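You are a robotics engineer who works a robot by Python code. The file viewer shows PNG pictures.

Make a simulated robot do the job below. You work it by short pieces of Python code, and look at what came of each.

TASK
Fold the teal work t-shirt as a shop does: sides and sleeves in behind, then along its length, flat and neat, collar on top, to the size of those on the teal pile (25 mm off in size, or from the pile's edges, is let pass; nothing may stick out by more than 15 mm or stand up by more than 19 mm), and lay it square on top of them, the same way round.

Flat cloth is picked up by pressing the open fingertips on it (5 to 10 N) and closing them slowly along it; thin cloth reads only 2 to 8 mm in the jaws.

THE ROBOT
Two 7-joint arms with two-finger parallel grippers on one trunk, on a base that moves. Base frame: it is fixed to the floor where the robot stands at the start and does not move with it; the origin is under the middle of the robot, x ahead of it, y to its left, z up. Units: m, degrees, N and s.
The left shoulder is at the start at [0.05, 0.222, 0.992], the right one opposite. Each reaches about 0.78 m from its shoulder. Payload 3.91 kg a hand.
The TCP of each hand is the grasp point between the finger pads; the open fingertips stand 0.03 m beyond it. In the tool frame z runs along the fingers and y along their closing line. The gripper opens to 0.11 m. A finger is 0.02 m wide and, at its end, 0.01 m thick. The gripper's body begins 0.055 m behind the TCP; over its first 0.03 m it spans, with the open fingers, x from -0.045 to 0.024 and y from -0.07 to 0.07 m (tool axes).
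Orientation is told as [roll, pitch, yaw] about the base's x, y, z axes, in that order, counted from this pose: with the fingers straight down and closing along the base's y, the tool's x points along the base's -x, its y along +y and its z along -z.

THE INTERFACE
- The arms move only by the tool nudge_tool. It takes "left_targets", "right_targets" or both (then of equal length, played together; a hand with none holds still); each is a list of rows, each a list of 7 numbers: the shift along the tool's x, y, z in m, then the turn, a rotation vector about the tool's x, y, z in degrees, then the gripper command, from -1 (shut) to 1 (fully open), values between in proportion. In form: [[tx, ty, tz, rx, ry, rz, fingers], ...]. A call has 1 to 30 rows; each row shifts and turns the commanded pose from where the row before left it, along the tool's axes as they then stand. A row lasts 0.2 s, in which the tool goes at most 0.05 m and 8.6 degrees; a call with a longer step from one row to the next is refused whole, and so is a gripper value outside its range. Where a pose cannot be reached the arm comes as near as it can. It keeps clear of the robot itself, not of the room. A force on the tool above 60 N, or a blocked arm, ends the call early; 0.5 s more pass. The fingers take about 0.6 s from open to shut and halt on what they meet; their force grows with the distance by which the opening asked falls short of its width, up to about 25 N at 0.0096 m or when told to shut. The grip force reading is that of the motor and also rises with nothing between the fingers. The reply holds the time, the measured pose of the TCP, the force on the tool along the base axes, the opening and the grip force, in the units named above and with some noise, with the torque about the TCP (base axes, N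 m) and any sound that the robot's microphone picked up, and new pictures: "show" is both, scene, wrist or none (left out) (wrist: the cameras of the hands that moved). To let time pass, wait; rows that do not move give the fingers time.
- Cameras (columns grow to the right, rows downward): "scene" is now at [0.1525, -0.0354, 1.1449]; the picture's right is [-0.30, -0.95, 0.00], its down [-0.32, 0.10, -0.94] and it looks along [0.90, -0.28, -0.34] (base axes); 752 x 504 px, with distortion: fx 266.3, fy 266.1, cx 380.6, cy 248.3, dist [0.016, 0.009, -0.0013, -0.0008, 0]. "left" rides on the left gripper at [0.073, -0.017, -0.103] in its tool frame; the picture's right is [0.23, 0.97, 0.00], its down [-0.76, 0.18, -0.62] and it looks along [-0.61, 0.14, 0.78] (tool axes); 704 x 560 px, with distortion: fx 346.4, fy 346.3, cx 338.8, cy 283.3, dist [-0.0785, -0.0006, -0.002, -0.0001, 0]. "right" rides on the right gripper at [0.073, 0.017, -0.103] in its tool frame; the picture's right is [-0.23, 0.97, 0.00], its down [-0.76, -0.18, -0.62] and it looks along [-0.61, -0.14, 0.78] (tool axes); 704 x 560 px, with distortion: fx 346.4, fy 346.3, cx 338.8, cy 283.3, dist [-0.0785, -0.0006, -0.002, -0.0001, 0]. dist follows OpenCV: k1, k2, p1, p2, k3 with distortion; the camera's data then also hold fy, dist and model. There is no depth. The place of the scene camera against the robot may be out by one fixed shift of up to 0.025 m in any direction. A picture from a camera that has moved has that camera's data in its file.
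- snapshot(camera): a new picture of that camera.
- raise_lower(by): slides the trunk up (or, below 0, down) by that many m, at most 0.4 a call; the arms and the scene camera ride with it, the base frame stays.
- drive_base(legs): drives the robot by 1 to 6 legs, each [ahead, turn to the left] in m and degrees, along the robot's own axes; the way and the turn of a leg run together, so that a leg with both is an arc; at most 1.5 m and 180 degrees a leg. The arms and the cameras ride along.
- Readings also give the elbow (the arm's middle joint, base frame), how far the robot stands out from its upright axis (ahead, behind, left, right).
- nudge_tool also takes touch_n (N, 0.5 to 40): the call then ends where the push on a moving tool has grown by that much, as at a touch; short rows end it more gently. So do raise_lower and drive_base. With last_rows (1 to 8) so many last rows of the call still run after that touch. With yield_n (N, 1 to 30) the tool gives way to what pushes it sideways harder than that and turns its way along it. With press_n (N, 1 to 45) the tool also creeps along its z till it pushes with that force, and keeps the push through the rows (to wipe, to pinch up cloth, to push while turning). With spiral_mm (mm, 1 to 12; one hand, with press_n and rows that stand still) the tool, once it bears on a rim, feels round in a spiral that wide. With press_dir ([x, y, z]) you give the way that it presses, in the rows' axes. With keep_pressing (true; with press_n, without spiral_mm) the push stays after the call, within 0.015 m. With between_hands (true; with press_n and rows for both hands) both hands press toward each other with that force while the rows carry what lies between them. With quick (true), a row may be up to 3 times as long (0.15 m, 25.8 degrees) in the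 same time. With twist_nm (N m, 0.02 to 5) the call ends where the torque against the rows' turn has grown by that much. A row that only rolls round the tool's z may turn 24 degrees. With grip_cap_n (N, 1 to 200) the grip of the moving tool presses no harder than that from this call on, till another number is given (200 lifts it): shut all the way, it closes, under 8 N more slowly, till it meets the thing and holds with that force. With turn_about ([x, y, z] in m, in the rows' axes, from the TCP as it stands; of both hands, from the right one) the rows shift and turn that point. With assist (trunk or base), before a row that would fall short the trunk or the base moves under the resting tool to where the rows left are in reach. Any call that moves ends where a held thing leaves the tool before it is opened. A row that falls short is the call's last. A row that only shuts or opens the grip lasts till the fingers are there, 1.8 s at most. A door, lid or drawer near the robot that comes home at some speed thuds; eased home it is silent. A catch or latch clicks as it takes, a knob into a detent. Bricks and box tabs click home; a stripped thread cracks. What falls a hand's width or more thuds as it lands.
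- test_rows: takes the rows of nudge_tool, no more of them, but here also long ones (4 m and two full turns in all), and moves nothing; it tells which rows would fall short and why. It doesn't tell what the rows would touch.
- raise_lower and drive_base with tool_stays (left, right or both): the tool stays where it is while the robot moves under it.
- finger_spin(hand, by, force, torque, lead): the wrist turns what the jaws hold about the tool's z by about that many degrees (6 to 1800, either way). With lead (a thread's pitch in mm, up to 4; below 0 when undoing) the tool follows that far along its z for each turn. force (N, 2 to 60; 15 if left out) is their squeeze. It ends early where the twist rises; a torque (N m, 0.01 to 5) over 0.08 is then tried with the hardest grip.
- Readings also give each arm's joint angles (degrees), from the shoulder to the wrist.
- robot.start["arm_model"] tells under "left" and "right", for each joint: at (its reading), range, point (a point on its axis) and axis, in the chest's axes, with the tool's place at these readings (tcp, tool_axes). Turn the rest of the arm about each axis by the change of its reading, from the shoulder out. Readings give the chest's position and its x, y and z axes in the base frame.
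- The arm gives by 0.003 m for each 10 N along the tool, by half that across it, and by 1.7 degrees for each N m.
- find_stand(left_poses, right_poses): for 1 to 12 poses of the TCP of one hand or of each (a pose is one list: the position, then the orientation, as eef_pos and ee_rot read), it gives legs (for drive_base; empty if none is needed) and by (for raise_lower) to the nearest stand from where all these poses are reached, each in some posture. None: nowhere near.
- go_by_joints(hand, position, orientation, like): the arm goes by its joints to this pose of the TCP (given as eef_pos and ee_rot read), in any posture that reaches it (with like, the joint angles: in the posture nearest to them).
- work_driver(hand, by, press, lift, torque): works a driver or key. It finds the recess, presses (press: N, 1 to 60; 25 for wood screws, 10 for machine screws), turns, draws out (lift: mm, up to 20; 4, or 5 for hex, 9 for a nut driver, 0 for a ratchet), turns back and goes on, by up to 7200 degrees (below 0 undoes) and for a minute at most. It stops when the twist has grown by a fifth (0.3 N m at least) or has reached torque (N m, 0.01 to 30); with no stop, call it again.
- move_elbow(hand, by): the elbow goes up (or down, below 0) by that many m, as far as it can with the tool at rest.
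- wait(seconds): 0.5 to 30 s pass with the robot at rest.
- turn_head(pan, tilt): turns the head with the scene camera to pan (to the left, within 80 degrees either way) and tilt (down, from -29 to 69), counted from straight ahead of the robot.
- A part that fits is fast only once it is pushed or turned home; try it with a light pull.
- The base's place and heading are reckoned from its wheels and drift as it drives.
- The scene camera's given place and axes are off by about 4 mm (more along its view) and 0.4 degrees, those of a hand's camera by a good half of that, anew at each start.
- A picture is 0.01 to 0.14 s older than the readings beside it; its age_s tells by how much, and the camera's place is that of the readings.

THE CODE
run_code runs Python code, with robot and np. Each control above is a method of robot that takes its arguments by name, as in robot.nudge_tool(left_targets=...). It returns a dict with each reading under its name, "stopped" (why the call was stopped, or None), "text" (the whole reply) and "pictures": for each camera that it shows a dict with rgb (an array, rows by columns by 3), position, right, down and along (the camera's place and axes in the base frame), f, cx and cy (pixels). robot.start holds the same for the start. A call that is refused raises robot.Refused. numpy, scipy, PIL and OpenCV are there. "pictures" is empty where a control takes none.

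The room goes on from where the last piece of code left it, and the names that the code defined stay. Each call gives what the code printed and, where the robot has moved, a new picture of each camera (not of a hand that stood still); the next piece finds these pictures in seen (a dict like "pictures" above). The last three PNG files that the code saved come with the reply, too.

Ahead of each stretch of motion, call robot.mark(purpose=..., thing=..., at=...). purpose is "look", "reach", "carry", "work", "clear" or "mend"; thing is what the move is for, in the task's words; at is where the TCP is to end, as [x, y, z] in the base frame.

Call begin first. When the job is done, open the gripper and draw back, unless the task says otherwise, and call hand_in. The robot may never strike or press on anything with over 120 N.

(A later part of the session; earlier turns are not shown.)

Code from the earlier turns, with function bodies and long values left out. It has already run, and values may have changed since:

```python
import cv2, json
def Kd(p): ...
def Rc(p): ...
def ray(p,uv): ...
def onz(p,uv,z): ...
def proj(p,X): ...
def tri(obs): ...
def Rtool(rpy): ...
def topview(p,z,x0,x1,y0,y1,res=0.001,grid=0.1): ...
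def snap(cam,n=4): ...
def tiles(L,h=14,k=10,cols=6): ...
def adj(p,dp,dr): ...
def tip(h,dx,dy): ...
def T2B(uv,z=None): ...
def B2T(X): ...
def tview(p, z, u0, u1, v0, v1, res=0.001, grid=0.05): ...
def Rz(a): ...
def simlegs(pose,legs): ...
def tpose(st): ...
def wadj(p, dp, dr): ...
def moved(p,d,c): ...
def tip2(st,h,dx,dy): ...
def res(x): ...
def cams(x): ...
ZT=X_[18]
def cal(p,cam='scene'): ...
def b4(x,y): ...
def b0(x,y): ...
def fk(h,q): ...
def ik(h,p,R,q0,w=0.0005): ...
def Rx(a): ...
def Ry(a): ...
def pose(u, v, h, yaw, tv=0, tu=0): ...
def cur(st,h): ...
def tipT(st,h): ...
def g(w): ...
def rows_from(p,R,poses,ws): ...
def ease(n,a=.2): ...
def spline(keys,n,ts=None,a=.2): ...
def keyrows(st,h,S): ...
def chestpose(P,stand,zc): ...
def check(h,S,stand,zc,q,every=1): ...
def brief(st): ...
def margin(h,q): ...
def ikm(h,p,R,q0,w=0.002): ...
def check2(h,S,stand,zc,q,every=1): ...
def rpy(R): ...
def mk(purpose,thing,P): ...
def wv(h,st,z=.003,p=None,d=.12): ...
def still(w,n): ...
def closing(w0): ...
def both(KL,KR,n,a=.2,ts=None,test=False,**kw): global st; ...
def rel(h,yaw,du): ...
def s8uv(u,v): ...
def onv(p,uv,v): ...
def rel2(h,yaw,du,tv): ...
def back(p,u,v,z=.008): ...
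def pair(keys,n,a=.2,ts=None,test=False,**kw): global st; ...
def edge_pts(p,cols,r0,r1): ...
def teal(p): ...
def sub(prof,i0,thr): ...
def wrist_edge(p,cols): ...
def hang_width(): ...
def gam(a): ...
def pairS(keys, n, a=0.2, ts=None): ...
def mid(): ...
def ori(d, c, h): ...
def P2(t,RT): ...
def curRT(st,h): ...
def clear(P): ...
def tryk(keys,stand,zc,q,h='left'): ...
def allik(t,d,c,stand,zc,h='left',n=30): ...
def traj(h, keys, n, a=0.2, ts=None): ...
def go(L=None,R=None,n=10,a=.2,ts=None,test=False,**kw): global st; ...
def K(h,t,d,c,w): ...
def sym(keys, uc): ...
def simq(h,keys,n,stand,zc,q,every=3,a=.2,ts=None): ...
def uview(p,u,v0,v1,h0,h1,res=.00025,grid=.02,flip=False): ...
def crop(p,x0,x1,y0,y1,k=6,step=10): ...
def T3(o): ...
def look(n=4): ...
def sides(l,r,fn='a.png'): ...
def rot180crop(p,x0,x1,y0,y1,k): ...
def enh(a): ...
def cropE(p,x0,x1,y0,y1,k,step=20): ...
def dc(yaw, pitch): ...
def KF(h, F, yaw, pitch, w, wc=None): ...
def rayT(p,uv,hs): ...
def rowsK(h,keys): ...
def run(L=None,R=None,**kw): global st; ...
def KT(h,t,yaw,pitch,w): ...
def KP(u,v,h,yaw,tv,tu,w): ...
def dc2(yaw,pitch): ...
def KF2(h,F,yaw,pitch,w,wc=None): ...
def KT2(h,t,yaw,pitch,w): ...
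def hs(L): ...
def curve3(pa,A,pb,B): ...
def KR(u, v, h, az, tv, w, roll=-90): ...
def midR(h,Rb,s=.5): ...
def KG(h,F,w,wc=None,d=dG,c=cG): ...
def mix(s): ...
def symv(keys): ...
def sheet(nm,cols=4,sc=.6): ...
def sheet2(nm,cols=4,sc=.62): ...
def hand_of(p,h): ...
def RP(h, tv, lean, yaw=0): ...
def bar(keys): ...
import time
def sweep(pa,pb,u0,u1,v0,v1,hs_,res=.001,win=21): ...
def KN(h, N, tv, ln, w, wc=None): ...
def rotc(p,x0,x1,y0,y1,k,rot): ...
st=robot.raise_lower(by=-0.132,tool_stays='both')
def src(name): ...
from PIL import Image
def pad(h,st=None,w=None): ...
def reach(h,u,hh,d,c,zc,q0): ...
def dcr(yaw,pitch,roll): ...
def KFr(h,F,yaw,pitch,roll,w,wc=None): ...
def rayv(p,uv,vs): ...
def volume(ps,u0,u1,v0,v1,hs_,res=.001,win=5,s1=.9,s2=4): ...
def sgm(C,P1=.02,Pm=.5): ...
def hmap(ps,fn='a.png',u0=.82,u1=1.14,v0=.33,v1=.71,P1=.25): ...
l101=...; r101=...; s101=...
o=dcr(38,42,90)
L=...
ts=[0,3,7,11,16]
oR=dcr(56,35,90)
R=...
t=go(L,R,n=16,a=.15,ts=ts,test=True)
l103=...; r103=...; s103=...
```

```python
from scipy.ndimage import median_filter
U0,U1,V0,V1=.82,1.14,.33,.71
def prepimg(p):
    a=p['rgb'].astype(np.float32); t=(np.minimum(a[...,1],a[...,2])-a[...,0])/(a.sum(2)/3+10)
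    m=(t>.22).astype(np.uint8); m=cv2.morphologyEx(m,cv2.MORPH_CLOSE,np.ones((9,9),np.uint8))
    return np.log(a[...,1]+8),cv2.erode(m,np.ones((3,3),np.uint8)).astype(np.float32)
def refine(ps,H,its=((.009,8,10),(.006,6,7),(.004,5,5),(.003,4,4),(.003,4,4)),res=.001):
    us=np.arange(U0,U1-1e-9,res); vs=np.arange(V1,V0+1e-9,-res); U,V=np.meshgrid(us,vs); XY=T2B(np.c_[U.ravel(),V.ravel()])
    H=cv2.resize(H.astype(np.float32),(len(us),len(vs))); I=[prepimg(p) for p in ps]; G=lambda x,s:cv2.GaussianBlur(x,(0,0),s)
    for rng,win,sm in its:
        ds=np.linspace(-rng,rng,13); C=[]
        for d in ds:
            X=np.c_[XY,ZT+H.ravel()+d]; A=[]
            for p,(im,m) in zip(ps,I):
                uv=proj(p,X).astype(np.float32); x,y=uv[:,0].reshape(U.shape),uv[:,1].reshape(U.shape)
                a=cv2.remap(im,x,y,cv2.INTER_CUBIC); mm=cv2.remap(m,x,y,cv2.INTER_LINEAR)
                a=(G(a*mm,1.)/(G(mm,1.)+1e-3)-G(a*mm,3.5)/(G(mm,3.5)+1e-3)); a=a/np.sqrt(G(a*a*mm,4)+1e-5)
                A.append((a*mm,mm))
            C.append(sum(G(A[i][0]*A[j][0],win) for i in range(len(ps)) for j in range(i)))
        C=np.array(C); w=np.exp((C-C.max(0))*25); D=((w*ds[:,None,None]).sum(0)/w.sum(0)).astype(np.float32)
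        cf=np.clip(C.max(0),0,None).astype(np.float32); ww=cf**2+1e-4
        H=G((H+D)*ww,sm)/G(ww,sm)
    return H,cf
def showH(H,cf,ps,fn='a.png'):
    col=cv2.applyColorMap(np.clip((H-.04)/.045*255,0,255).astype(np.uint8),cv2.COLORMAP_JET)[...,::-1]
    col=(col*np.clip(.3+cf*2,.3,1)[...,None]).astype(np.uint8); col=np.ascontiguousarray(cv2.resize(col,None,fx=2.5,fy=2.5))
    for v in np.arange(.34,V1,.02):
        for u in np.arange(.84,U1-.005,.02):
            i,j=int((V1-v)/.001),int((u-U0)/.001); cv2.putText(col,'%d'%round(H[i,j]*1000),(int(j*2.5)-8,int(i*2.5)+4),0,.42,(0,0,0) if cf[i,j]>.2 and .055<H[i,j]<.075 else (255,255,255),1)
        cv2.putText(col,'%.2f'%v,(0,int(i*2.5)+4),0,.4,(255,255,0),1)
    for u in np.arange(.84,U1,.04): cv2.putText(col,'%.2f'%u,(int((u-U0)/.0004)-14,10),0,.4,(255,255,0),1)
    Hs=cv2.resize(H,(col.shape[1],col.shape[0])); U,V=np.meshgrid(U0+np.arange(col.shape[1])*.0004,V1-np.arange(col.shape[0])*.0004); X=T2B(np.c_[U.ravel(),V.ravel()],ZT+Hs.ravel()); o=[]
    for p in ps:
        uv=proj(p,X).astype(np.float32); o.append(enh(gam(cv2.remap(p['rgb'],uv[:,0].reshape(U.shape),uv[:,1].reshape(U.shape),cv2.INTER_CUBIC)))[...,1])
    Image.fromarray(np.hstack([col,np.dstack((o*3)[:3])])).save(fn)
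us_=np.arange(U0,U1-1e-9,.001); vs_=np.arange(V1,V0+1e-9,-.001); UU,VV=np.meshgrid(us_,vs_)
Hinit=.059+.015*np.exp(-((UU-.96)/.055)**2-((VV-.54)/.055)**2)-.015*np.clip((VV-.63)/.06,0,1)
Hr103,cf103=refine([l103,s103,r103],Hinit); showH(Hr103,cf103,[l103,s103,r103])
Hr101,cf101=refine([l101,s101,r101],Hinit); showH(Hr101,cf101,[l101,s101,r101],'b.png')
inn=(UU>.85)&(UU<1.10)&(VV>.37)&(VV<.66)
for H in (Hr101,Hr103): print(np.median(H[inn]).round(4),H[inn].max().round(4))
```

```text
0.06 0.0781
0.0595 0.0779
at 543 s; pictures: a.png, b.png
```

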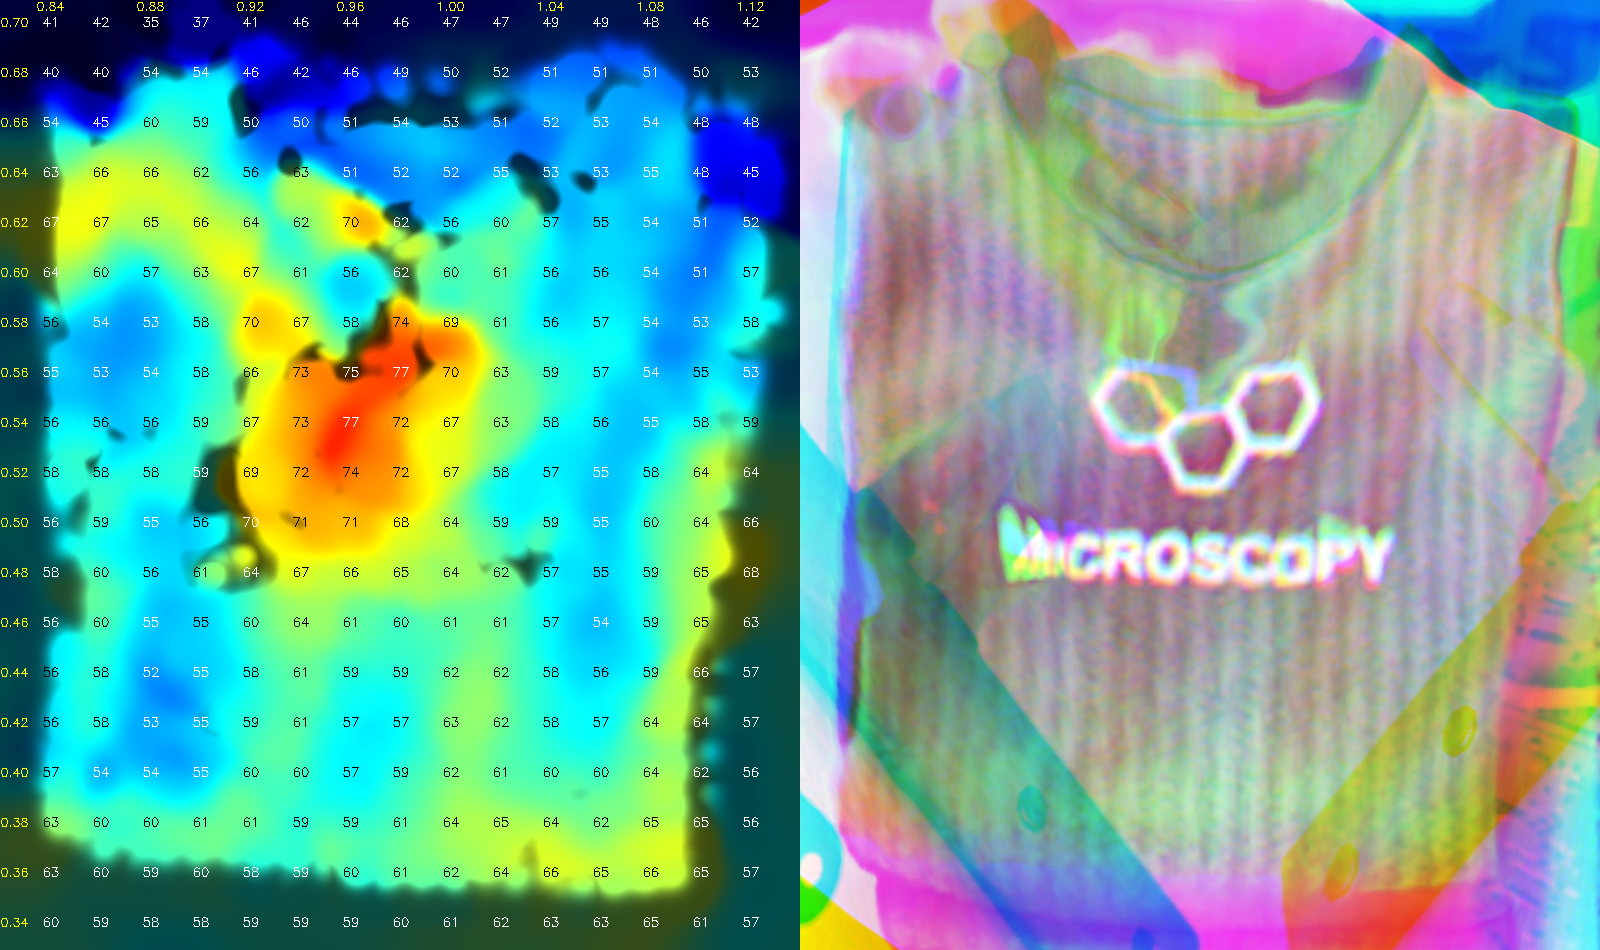

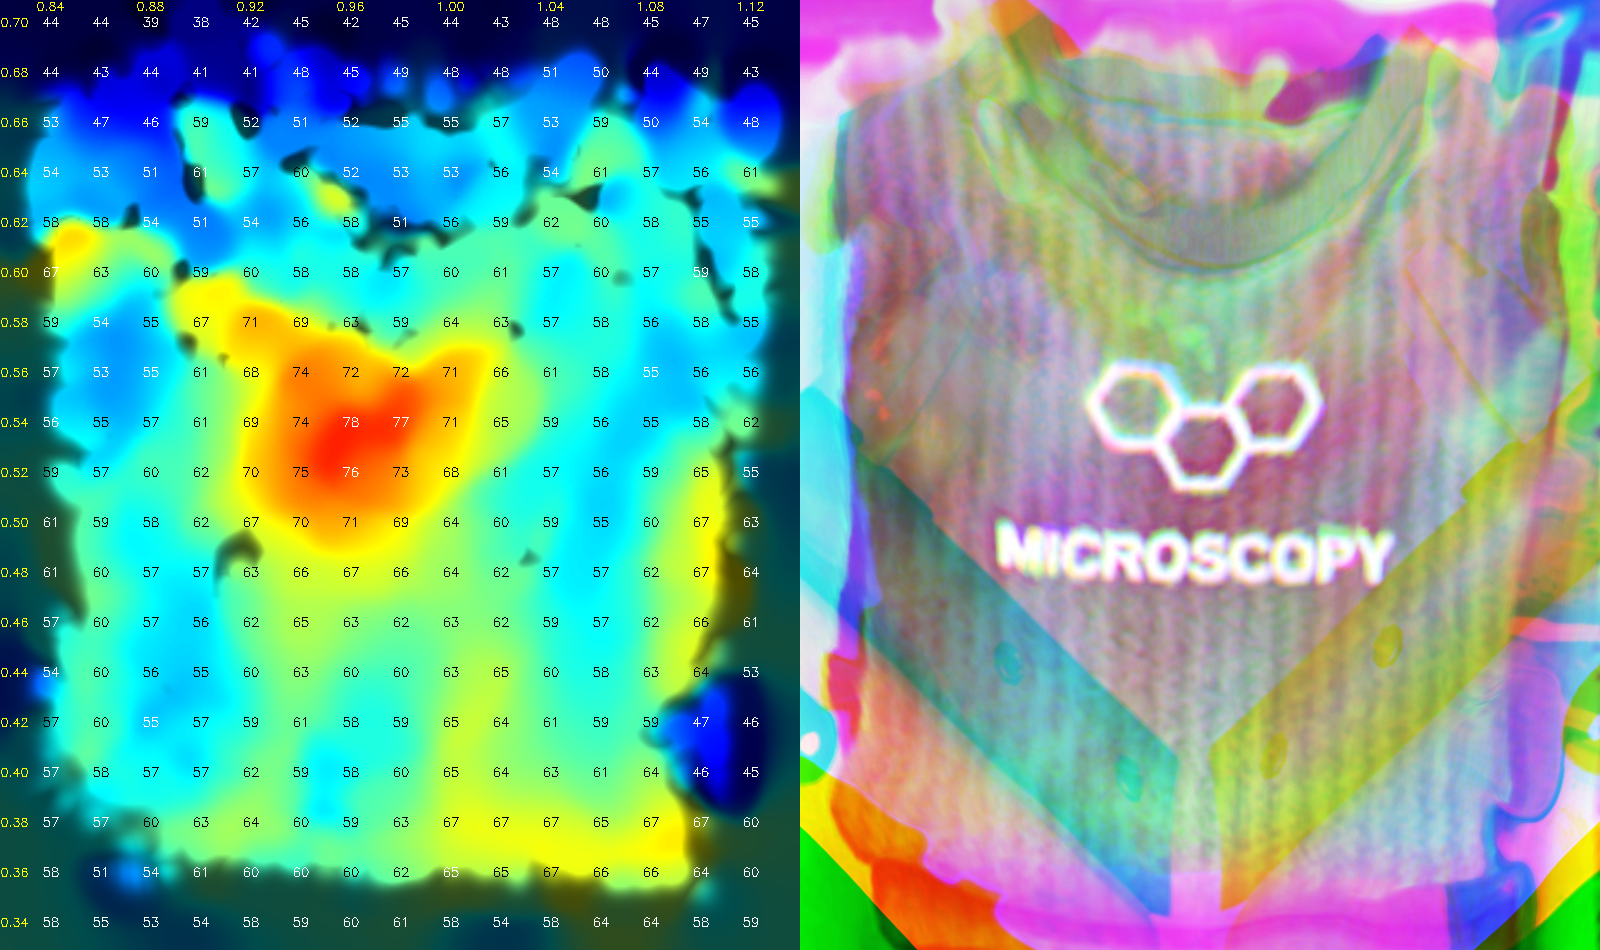

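```python
Hb103,cb103=refine([l103,r103],Hinit,its=((.010,8,9),(.007,6,6),(.005,5,4),(.004,4,3),(.003,4,3))); showH(Hb103,cb103,[l103,r103])
Image.fromarray(hs([cropE(l103,345,460,115,220,7,10),cropE(r103,165,280,118,223,7,10)])).save('b.png')
print(np.median(Hb103[inn]).round(4),Hb103[inn].max().round(4))
```

```text
0.0598 0.0805
at 543 s; pictures: a.png, b.png
```

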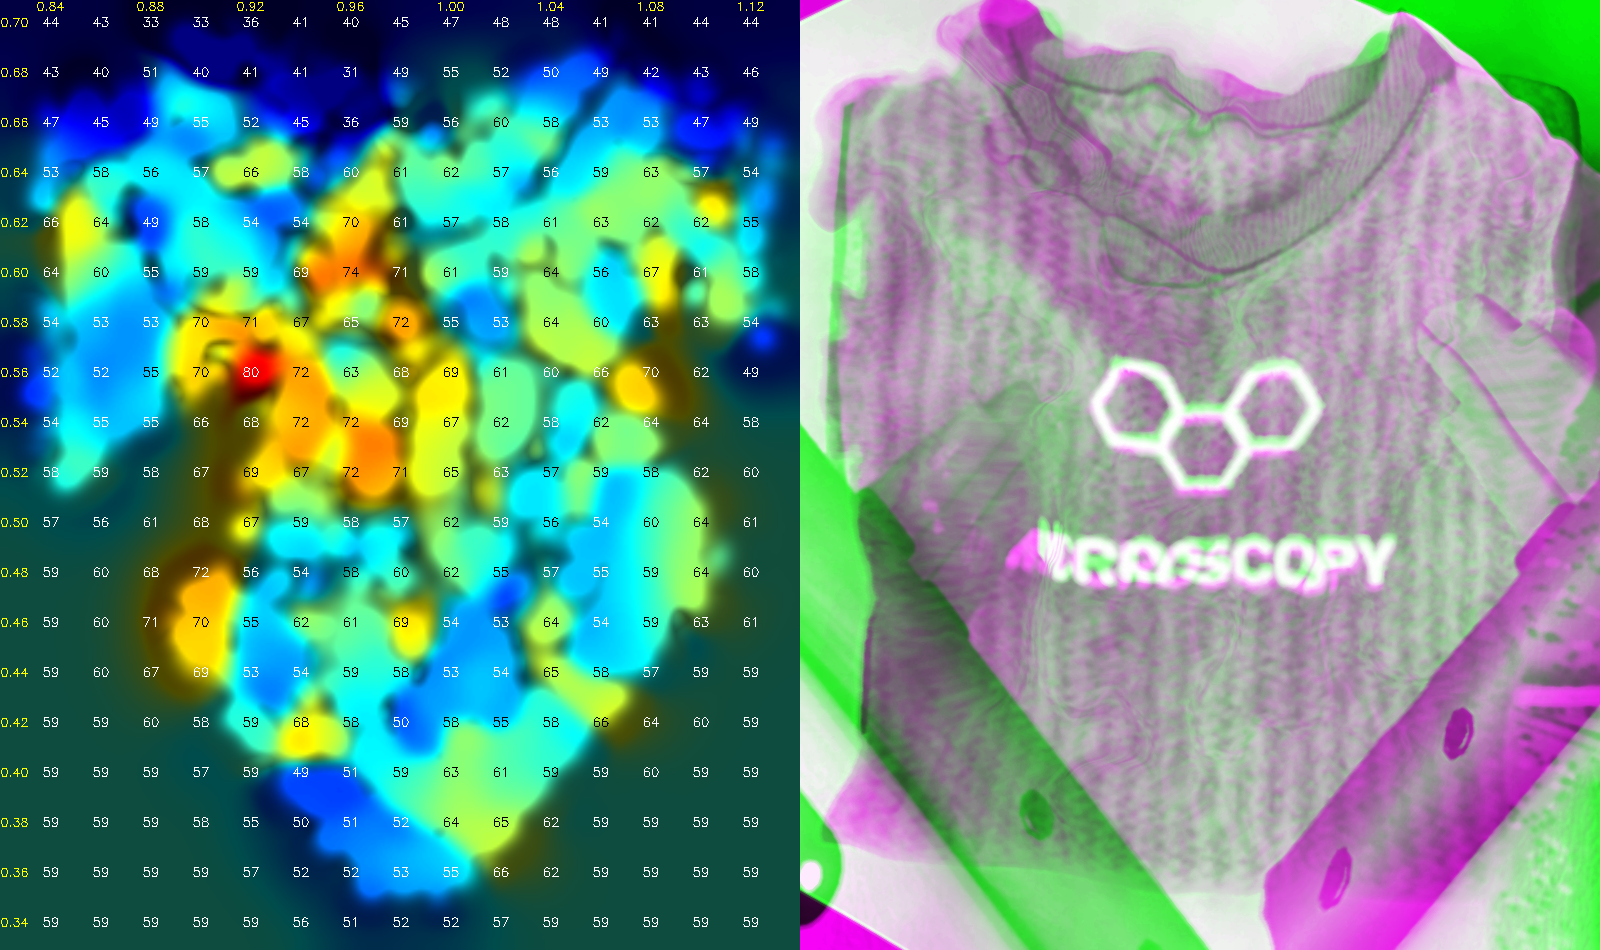

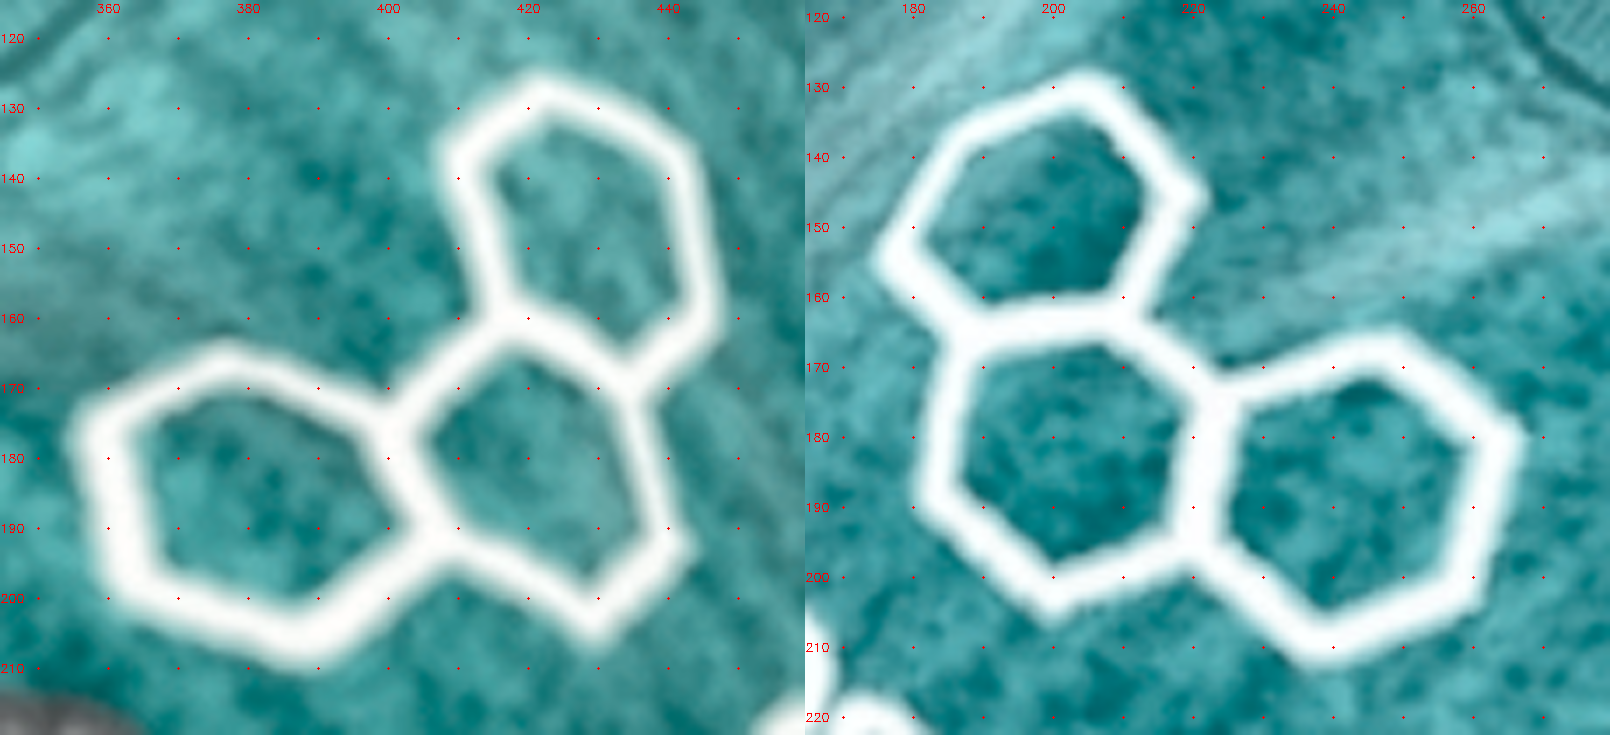

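```python
P=dict(Ltl=((359,176),(204.5,130)),Ltr=((377,166.5),(219,145)),Lr=((400,175),(210,162.5)),Lbr=((407,192),(188,165.5)),Lbl=((389,206.5),(177.5,154.5)),Ll=((363.5,198.5),(187,137)),
 Bbl=((429.5,203.5),(183,188.5)),Bbr=((440.5,192),(200,203)),Br=((434.5,169.5),(220.5,195.5)),Btr=((416.5,160),(223,174)),Rtl=((410.5,137),(247.5,167.5)),Rtr=((422,127.5),(264,180.5)),Rr=((441.5,137),(258,200.5)),Rbr=((445,159),(238,209.5)))
for k,(a,b) in P.items(): print(k,T3([(l103,a),(r103,b)]))
```

```text
Ltl (array([0.9471, 0.5627, 0.0707]), [0.0016, 0.0016])
Ltr (array([0.9649, 0.5609, 0.0661]), [0.0019, 0.0019])
Lr (array([0.9725, 0.545 , 0.0683]), [0.0018, 0.0018])
Lbr (array([0.9638, 0.5318, 0.0744]), [0.0014, 0.0014])
Lbl (array([0.9466, 0.5328, 0.0735]), [0.0015, 0.0015])
Ll (array([0.9381, 0.5489, 0.0707]), [0.0017, 0.0017])
Bbl (array([0.9727, 0.5154, 0.0712]), [0.0015, 0.0015])
Bbr (array([0.9897, 0.5158, 0.0653]), [0.0014, 0.0014])
Br (array([0.9993, 0.5311, 0.0649]), [0.0013, 0.0013])
Btr (array([0.9906, 0.545 , 0.069 ]), [0.0014, 0.0014])
Rtl (array([1.0019, 0.5613, 0.0667]), [0.0015, 0.0015])
Rtr (array([1.0184, 0.562 , 0.0626]), [0.0015, 0.0015])
Rr (array([1.0261, 0.5469, 0.062 ]), [0.0017, 0.0017])
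Rbr (array([1.0164, 0.532 , 0.0598]), [0.0013, 0.0013])
at 543 s; pictures: none, as the robot has not moved
```

```python
o=dcr(36,42,90)
def KC(h,u,v,z,w=0,o=o):
    s=1 if h=='left' else -1
    return K(h,(u+s*.0054,v+.004,z),*o,w)
L=[KC('left',.93,.543,.10,.014),KC('left',.941,.545,.075,.014),KC('left',.941,.545,.053,.014),KC('left',.941,.545,.053,.014),KC('left',.94,.54,.088,.014)]
R=[KC('right',1.01,.525,.11,.014),KC('right',.980,.518,.075,.014),KC('right',.979,.518,.053,.014),KC('right',.979,.518,.053,.014),KC('right',.98,.523,.088,.014)]
ts=[0,6,10,14,15.5,20]
t=go(L,R,n=20,a=.08,ts=ts,test=True); print(t)
L2=[KC('left',.933,.512,.08,.014),KC('left',.933,.51,.053,.014),KC('left',.933,.51,.053,.014),KC('left',.932,.511,.085,.014),KC('left',.885,.522,.095,0)]
R2=[KC('right',.968,.535,.08,.014),KC('right',.967,.536,.053,.014),KC('right',.967,.536,.053,.014),KC('right',.97,.535,.085,.014),KC('right',1.06,.528,.10,0)]
print(go(L2[1:2],R2[1:2],n=10,test=True))
```

```text
left_targets max step 0.015 0.3
right_targets max step 0.029 1.1
every row is in reach
left_targets max step 0.013 0.2
right_targets max step 0.023 0.7
every row is in reach
at 543 s; pictures: scene
```

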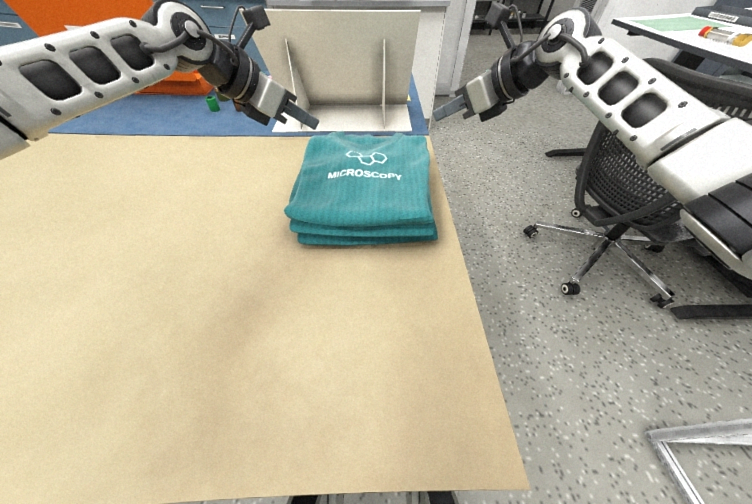

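```python
L[-1]=KC('left',.931,.537,.09,.014); R[-1]=KC('right',.989,.524,.09,.014)
L2=[KC('left',.929,.512,.083,.014),KC('left',.931,.508,.053,.014),KC('left',.931,.508,.053,.014),KC('left',.93,.51,.088,.014),KC('left',.885,.522,.095,0)]
R2=[KC('right',.973,.536,.083,.014),KC('right',.968,.537,.053,.014),KC('right',.968,.537,.053,.014),KC('right',.972,.536,.088,.014),KC('right',1.06,.528,.10,0)]
mk('work','ridge on the teal work t-shirt (press flat)',P2(*L[2][:2]))
go(L,R,n=20,a=.08,ts=ts)
ts2=[0,3,8,9.5,14,20]
t=go(L2,R2,n=20,a=.08,ts=ts2,test=True); print(t)
if 'every row' in t and st['stopped'] is None:
    go(L2,R2,n=20,a=.08,ts=ts2)
time.sleep(1)
l104,r104,s104=look(10)
Hr104,cf104=refine([l104,s104,r104],Hinit); showH(Hr104,cf104,[l104,s104,r104])
Image.fromarray(cropE(s104,260,470,95,255,7,20)).save('b.png')
```

```text
t 547.3 stopped None stand [ 0.9941 -0.1339 89.1803] chest z 1.1003
left tip [0.9366 0.5416 0.09  ] F [-0.1097 -1.4276  0.1   ] w 0.0134 0.1 [77.0, 25.1, -77.4, 58.7, -82.1, 45.8, -29.5]
right tip [0.983  0.5288 0.0905] F [ 0.0215 -0.6321  1.4   ] w 0.0141 0.0 [69.6, 13.8, -61.6, 58.2, -103.0, 52.4, -21.5]
["left joints allow a turn about the tool's z of: [140.0, -240.0]", "right joints allow a turn about the tool's z of: [200.0, -150.0]"]
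left_targets max step 0.012 0.1
right_targets max step 0.023 0.2
every row is in reach
t 551.8 stopped None stand [ 0.9941 -0.1339 89.1803] chest z 1.1003
left tip [0.8902 0.5261 0.0947] F [ 0.4983 -1.6284  1.3   ] w 0.0 18.7 [75.6, 33.5, -75.5, 65.6, -80.4, 47.5, -31.9]
right tip [1.0539 0.5321 0.1   ] F [0.7258 0.0563 0.9   ] w 0.0 19.7 [68.9, 22.3, -58.6, 60.8, -96.8, 55.7, -29.4]
["left joints allow a turn about the tool's z of: [140.0, -210.0]", "right joints allow a turn about the tool's z of: [200.0, -140.0]"]
at 552 s; pictures: scene, right, left, a.png, b.png
```

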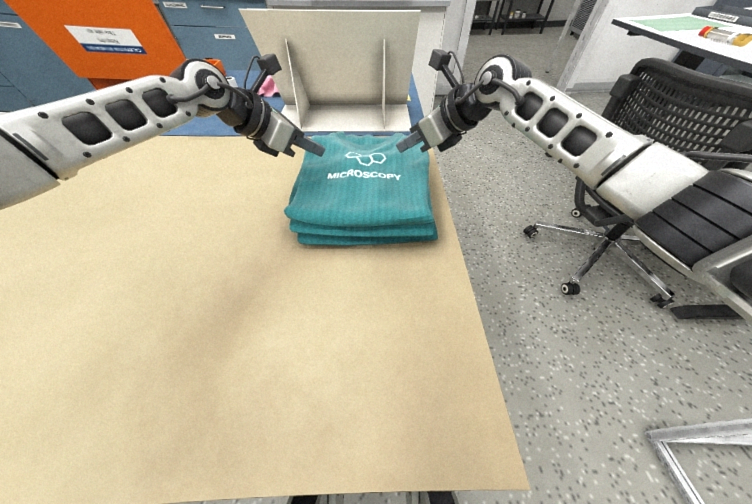

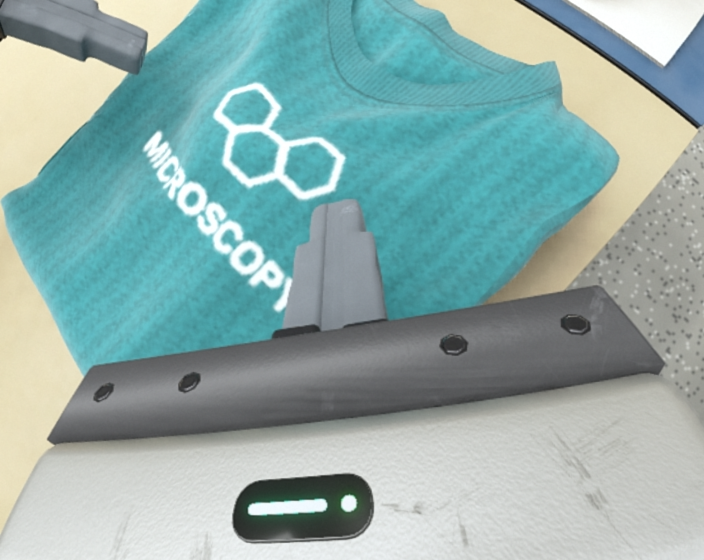

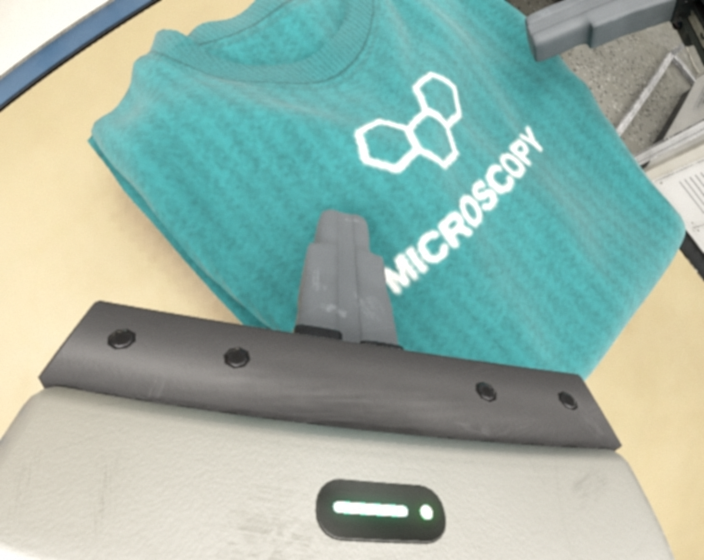

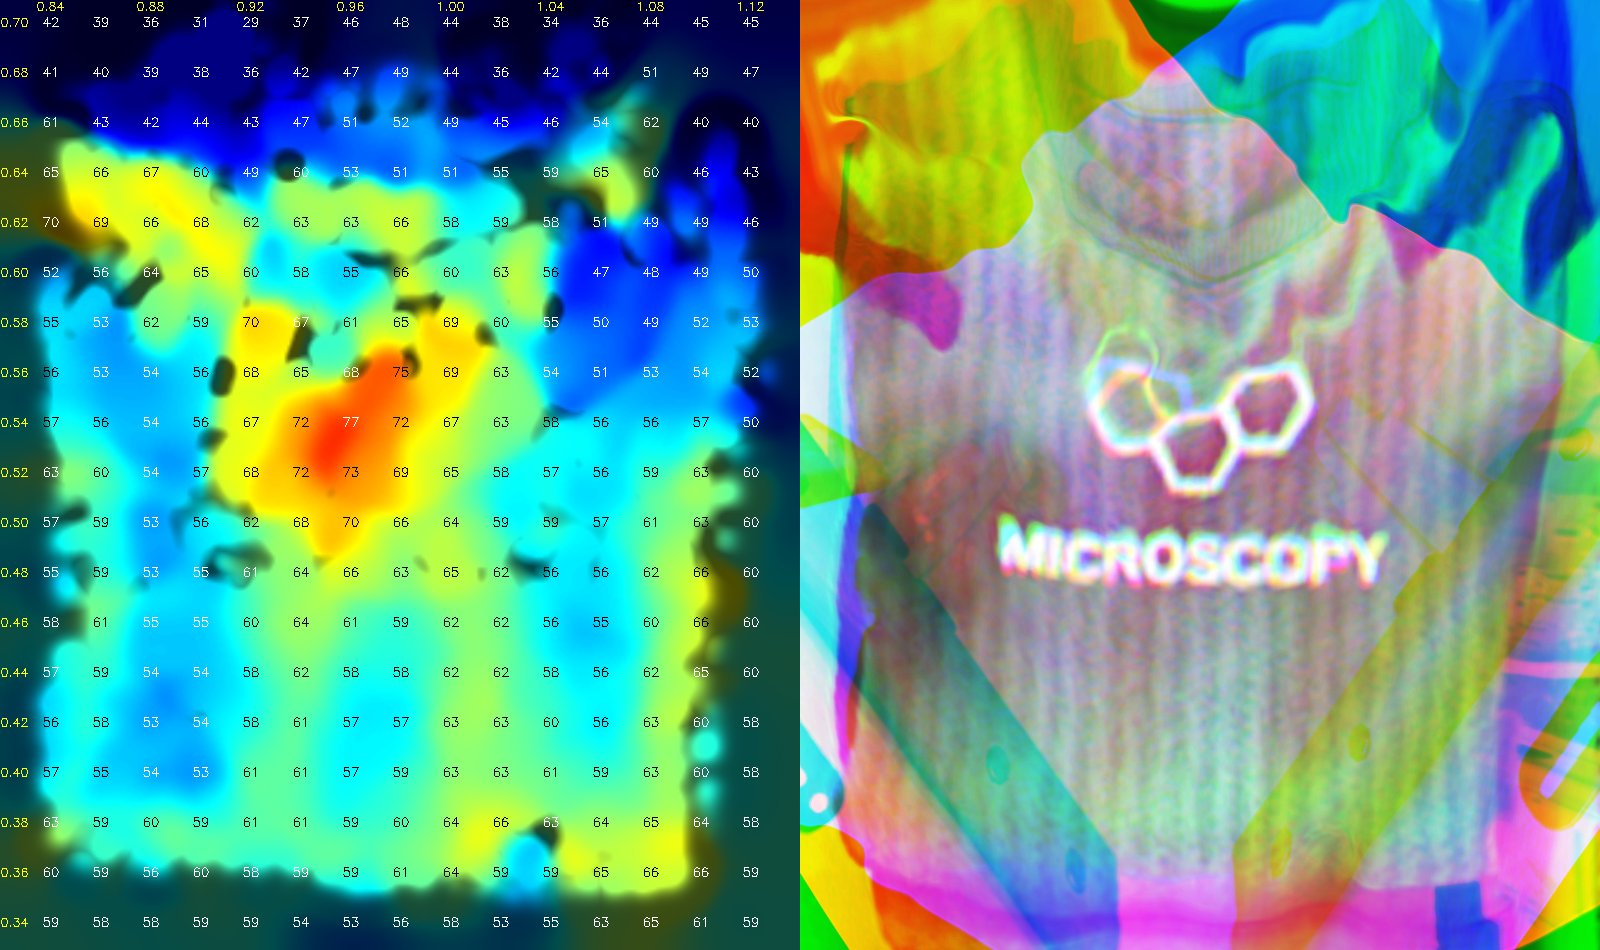

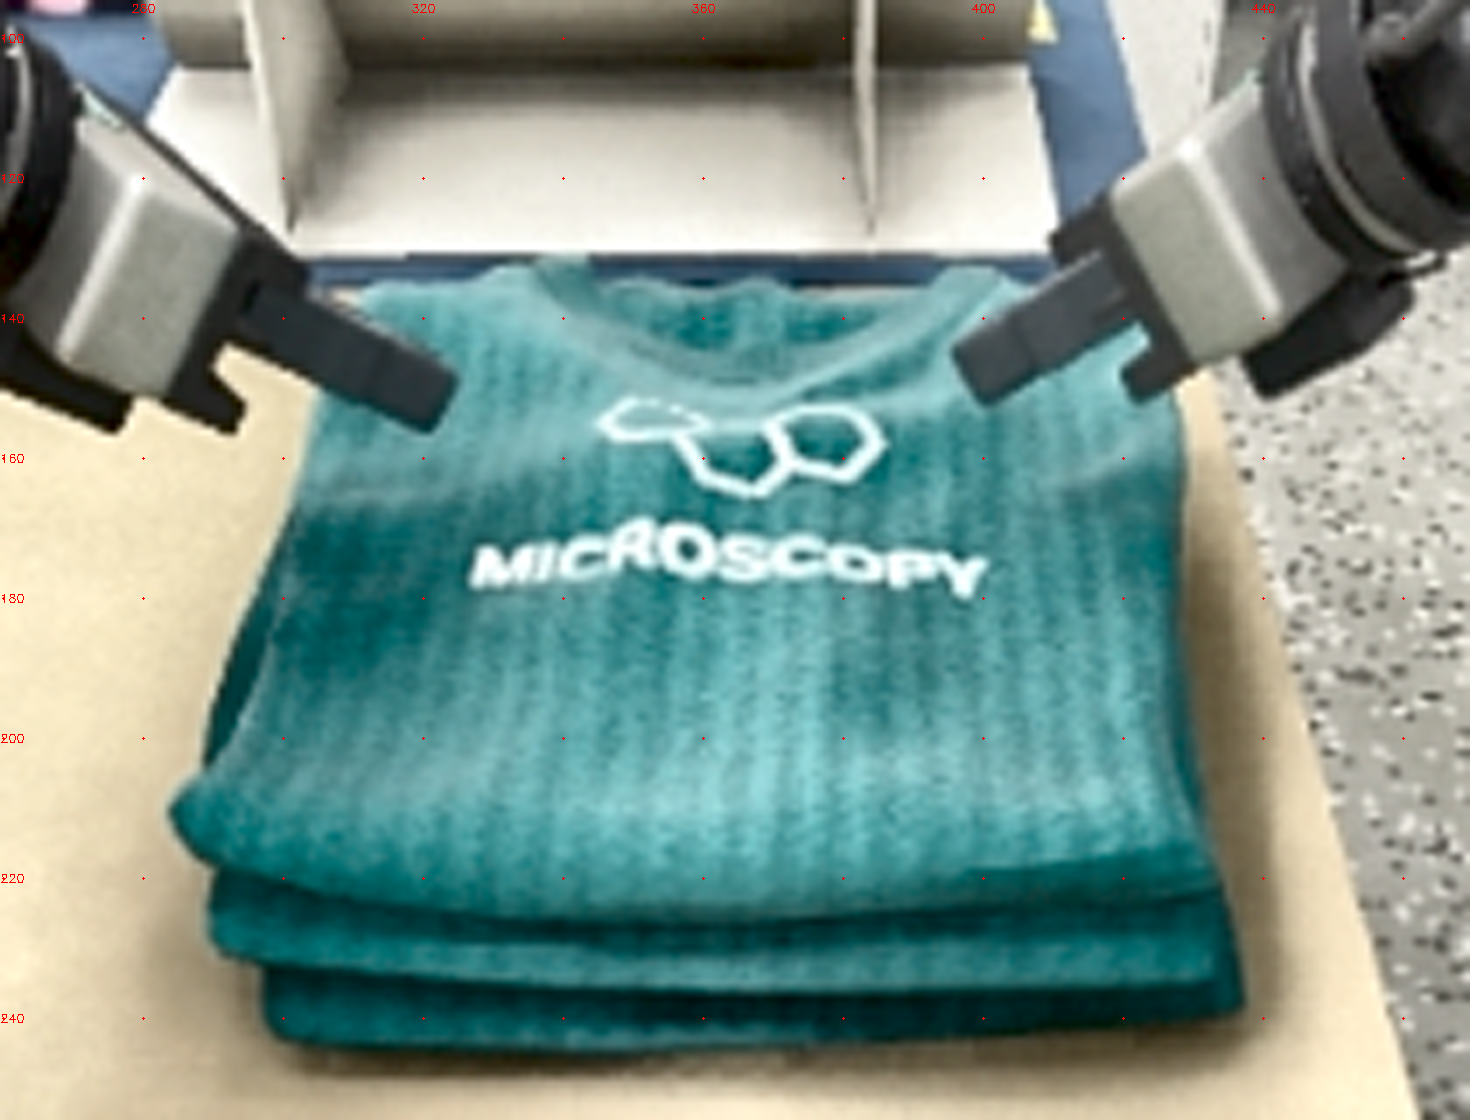

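```python
o=dcr(38,42,90)
L=[KC('left',.886,.565,.095,0,o),KC('left',.887,.585,.075,0,o),KC('left',.887,.586,.055,0,o),KC('left',.887,.586,.053,0,o)]
R=[KC('right',1.0,.535,.105,.018,o),KC('right',.935,.552,.095,.024,o),KC('right',.923,.558,.075,.024,o),KC('right',.923,.558,.062,.024,o)]
ts=[0,4,9,13,16]
t=go(L,R,n=16,a=.15,ts=ts,test=True); print(t)
R2=[KC('right',.955,.532,.0615,.024,o),KC('right',1.0,.497,.061,.024,o),KC('right',1.05,.46,.061,.024,o),KC('right',1.07,.46,.085,.02,o),KC('right',1.08,.49,.12,.01,o)]
ts2=[0,6,14,22,26,30]
if 'every row' in t:
    mk('work','ridge on the teal work t-shirt (stroke it out)',P2(*R2[2][:2]))
    go(L,R,n=16,a=.15,ts=ts)
    if st['stopped'] is None:
        t=go(None,R2,n=30,a=.06,ts=ts2,test=True); print(t)
        if 'every row' in t: go(None,R2,n=30,a=.06,ts=ts2)
time.sleep(1)
l105,r105,s105=look(10)
Hr105,cf105=refine([l105,s105,r105],Hinit); showH(Hr105,cf105,[l105,s105,r105])
Image.fromarray(cropE(s105,260,470,95,255,7,20)).save('b.png')
```

```text
left_targets max step 0.013 0.6
right_targets max step 0.018 0.7
every row is in reach
t 556.2 stopped None stand [ 0.9941 -0.1339 89.1803] chest z 1.1003
left tip [0.8927 0.5903 0.056 ] F [-1.1409 -1.8106  4.5   ] w 0.0 19.1 [75.4, 14.0, -69.6, 27.4, -73.4, 50.8, -54.9]
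right tip [0.9184 0.5622 0.0617] F [ 0.7929 -0.9856  2.2   ] w 0.0231 0.0 [74.1, -6.8, -60.8, 25.0, -99.0, 45.8, -35.4]
["left joints allow a turn about the tool's z of: [120.0, -230.0]", "right joints allow a turn about the tool's z of: [210.0, -130.0]"]
right_targets max step 0.014 0.0
every row is in reach
t 562.6 stopped None stand [ 0.9941 -0.1339 89.1803] chest z 1.0996
left tip [0.8928 0.5903 0.056 ] F [-1.5506 -1.8562  4.5   ] w 0.0 19.1 [75.5, 14.1, -69.6, 27.6, -73.5, 50.9, -54.7]
right tip [1.0747 0.4936 0.1192] F [ 0.5543  1.3794 -1.    ] w 0.0099 0.1 [66.9, 31.9, -58.6, 78.1, -100.6, 56.8, -17.2]
["right joints allow a turn about the tool's z of: [190.0, -150.0]"]
at 565 s; pictures: scene, right, left, a.png, b.png
```

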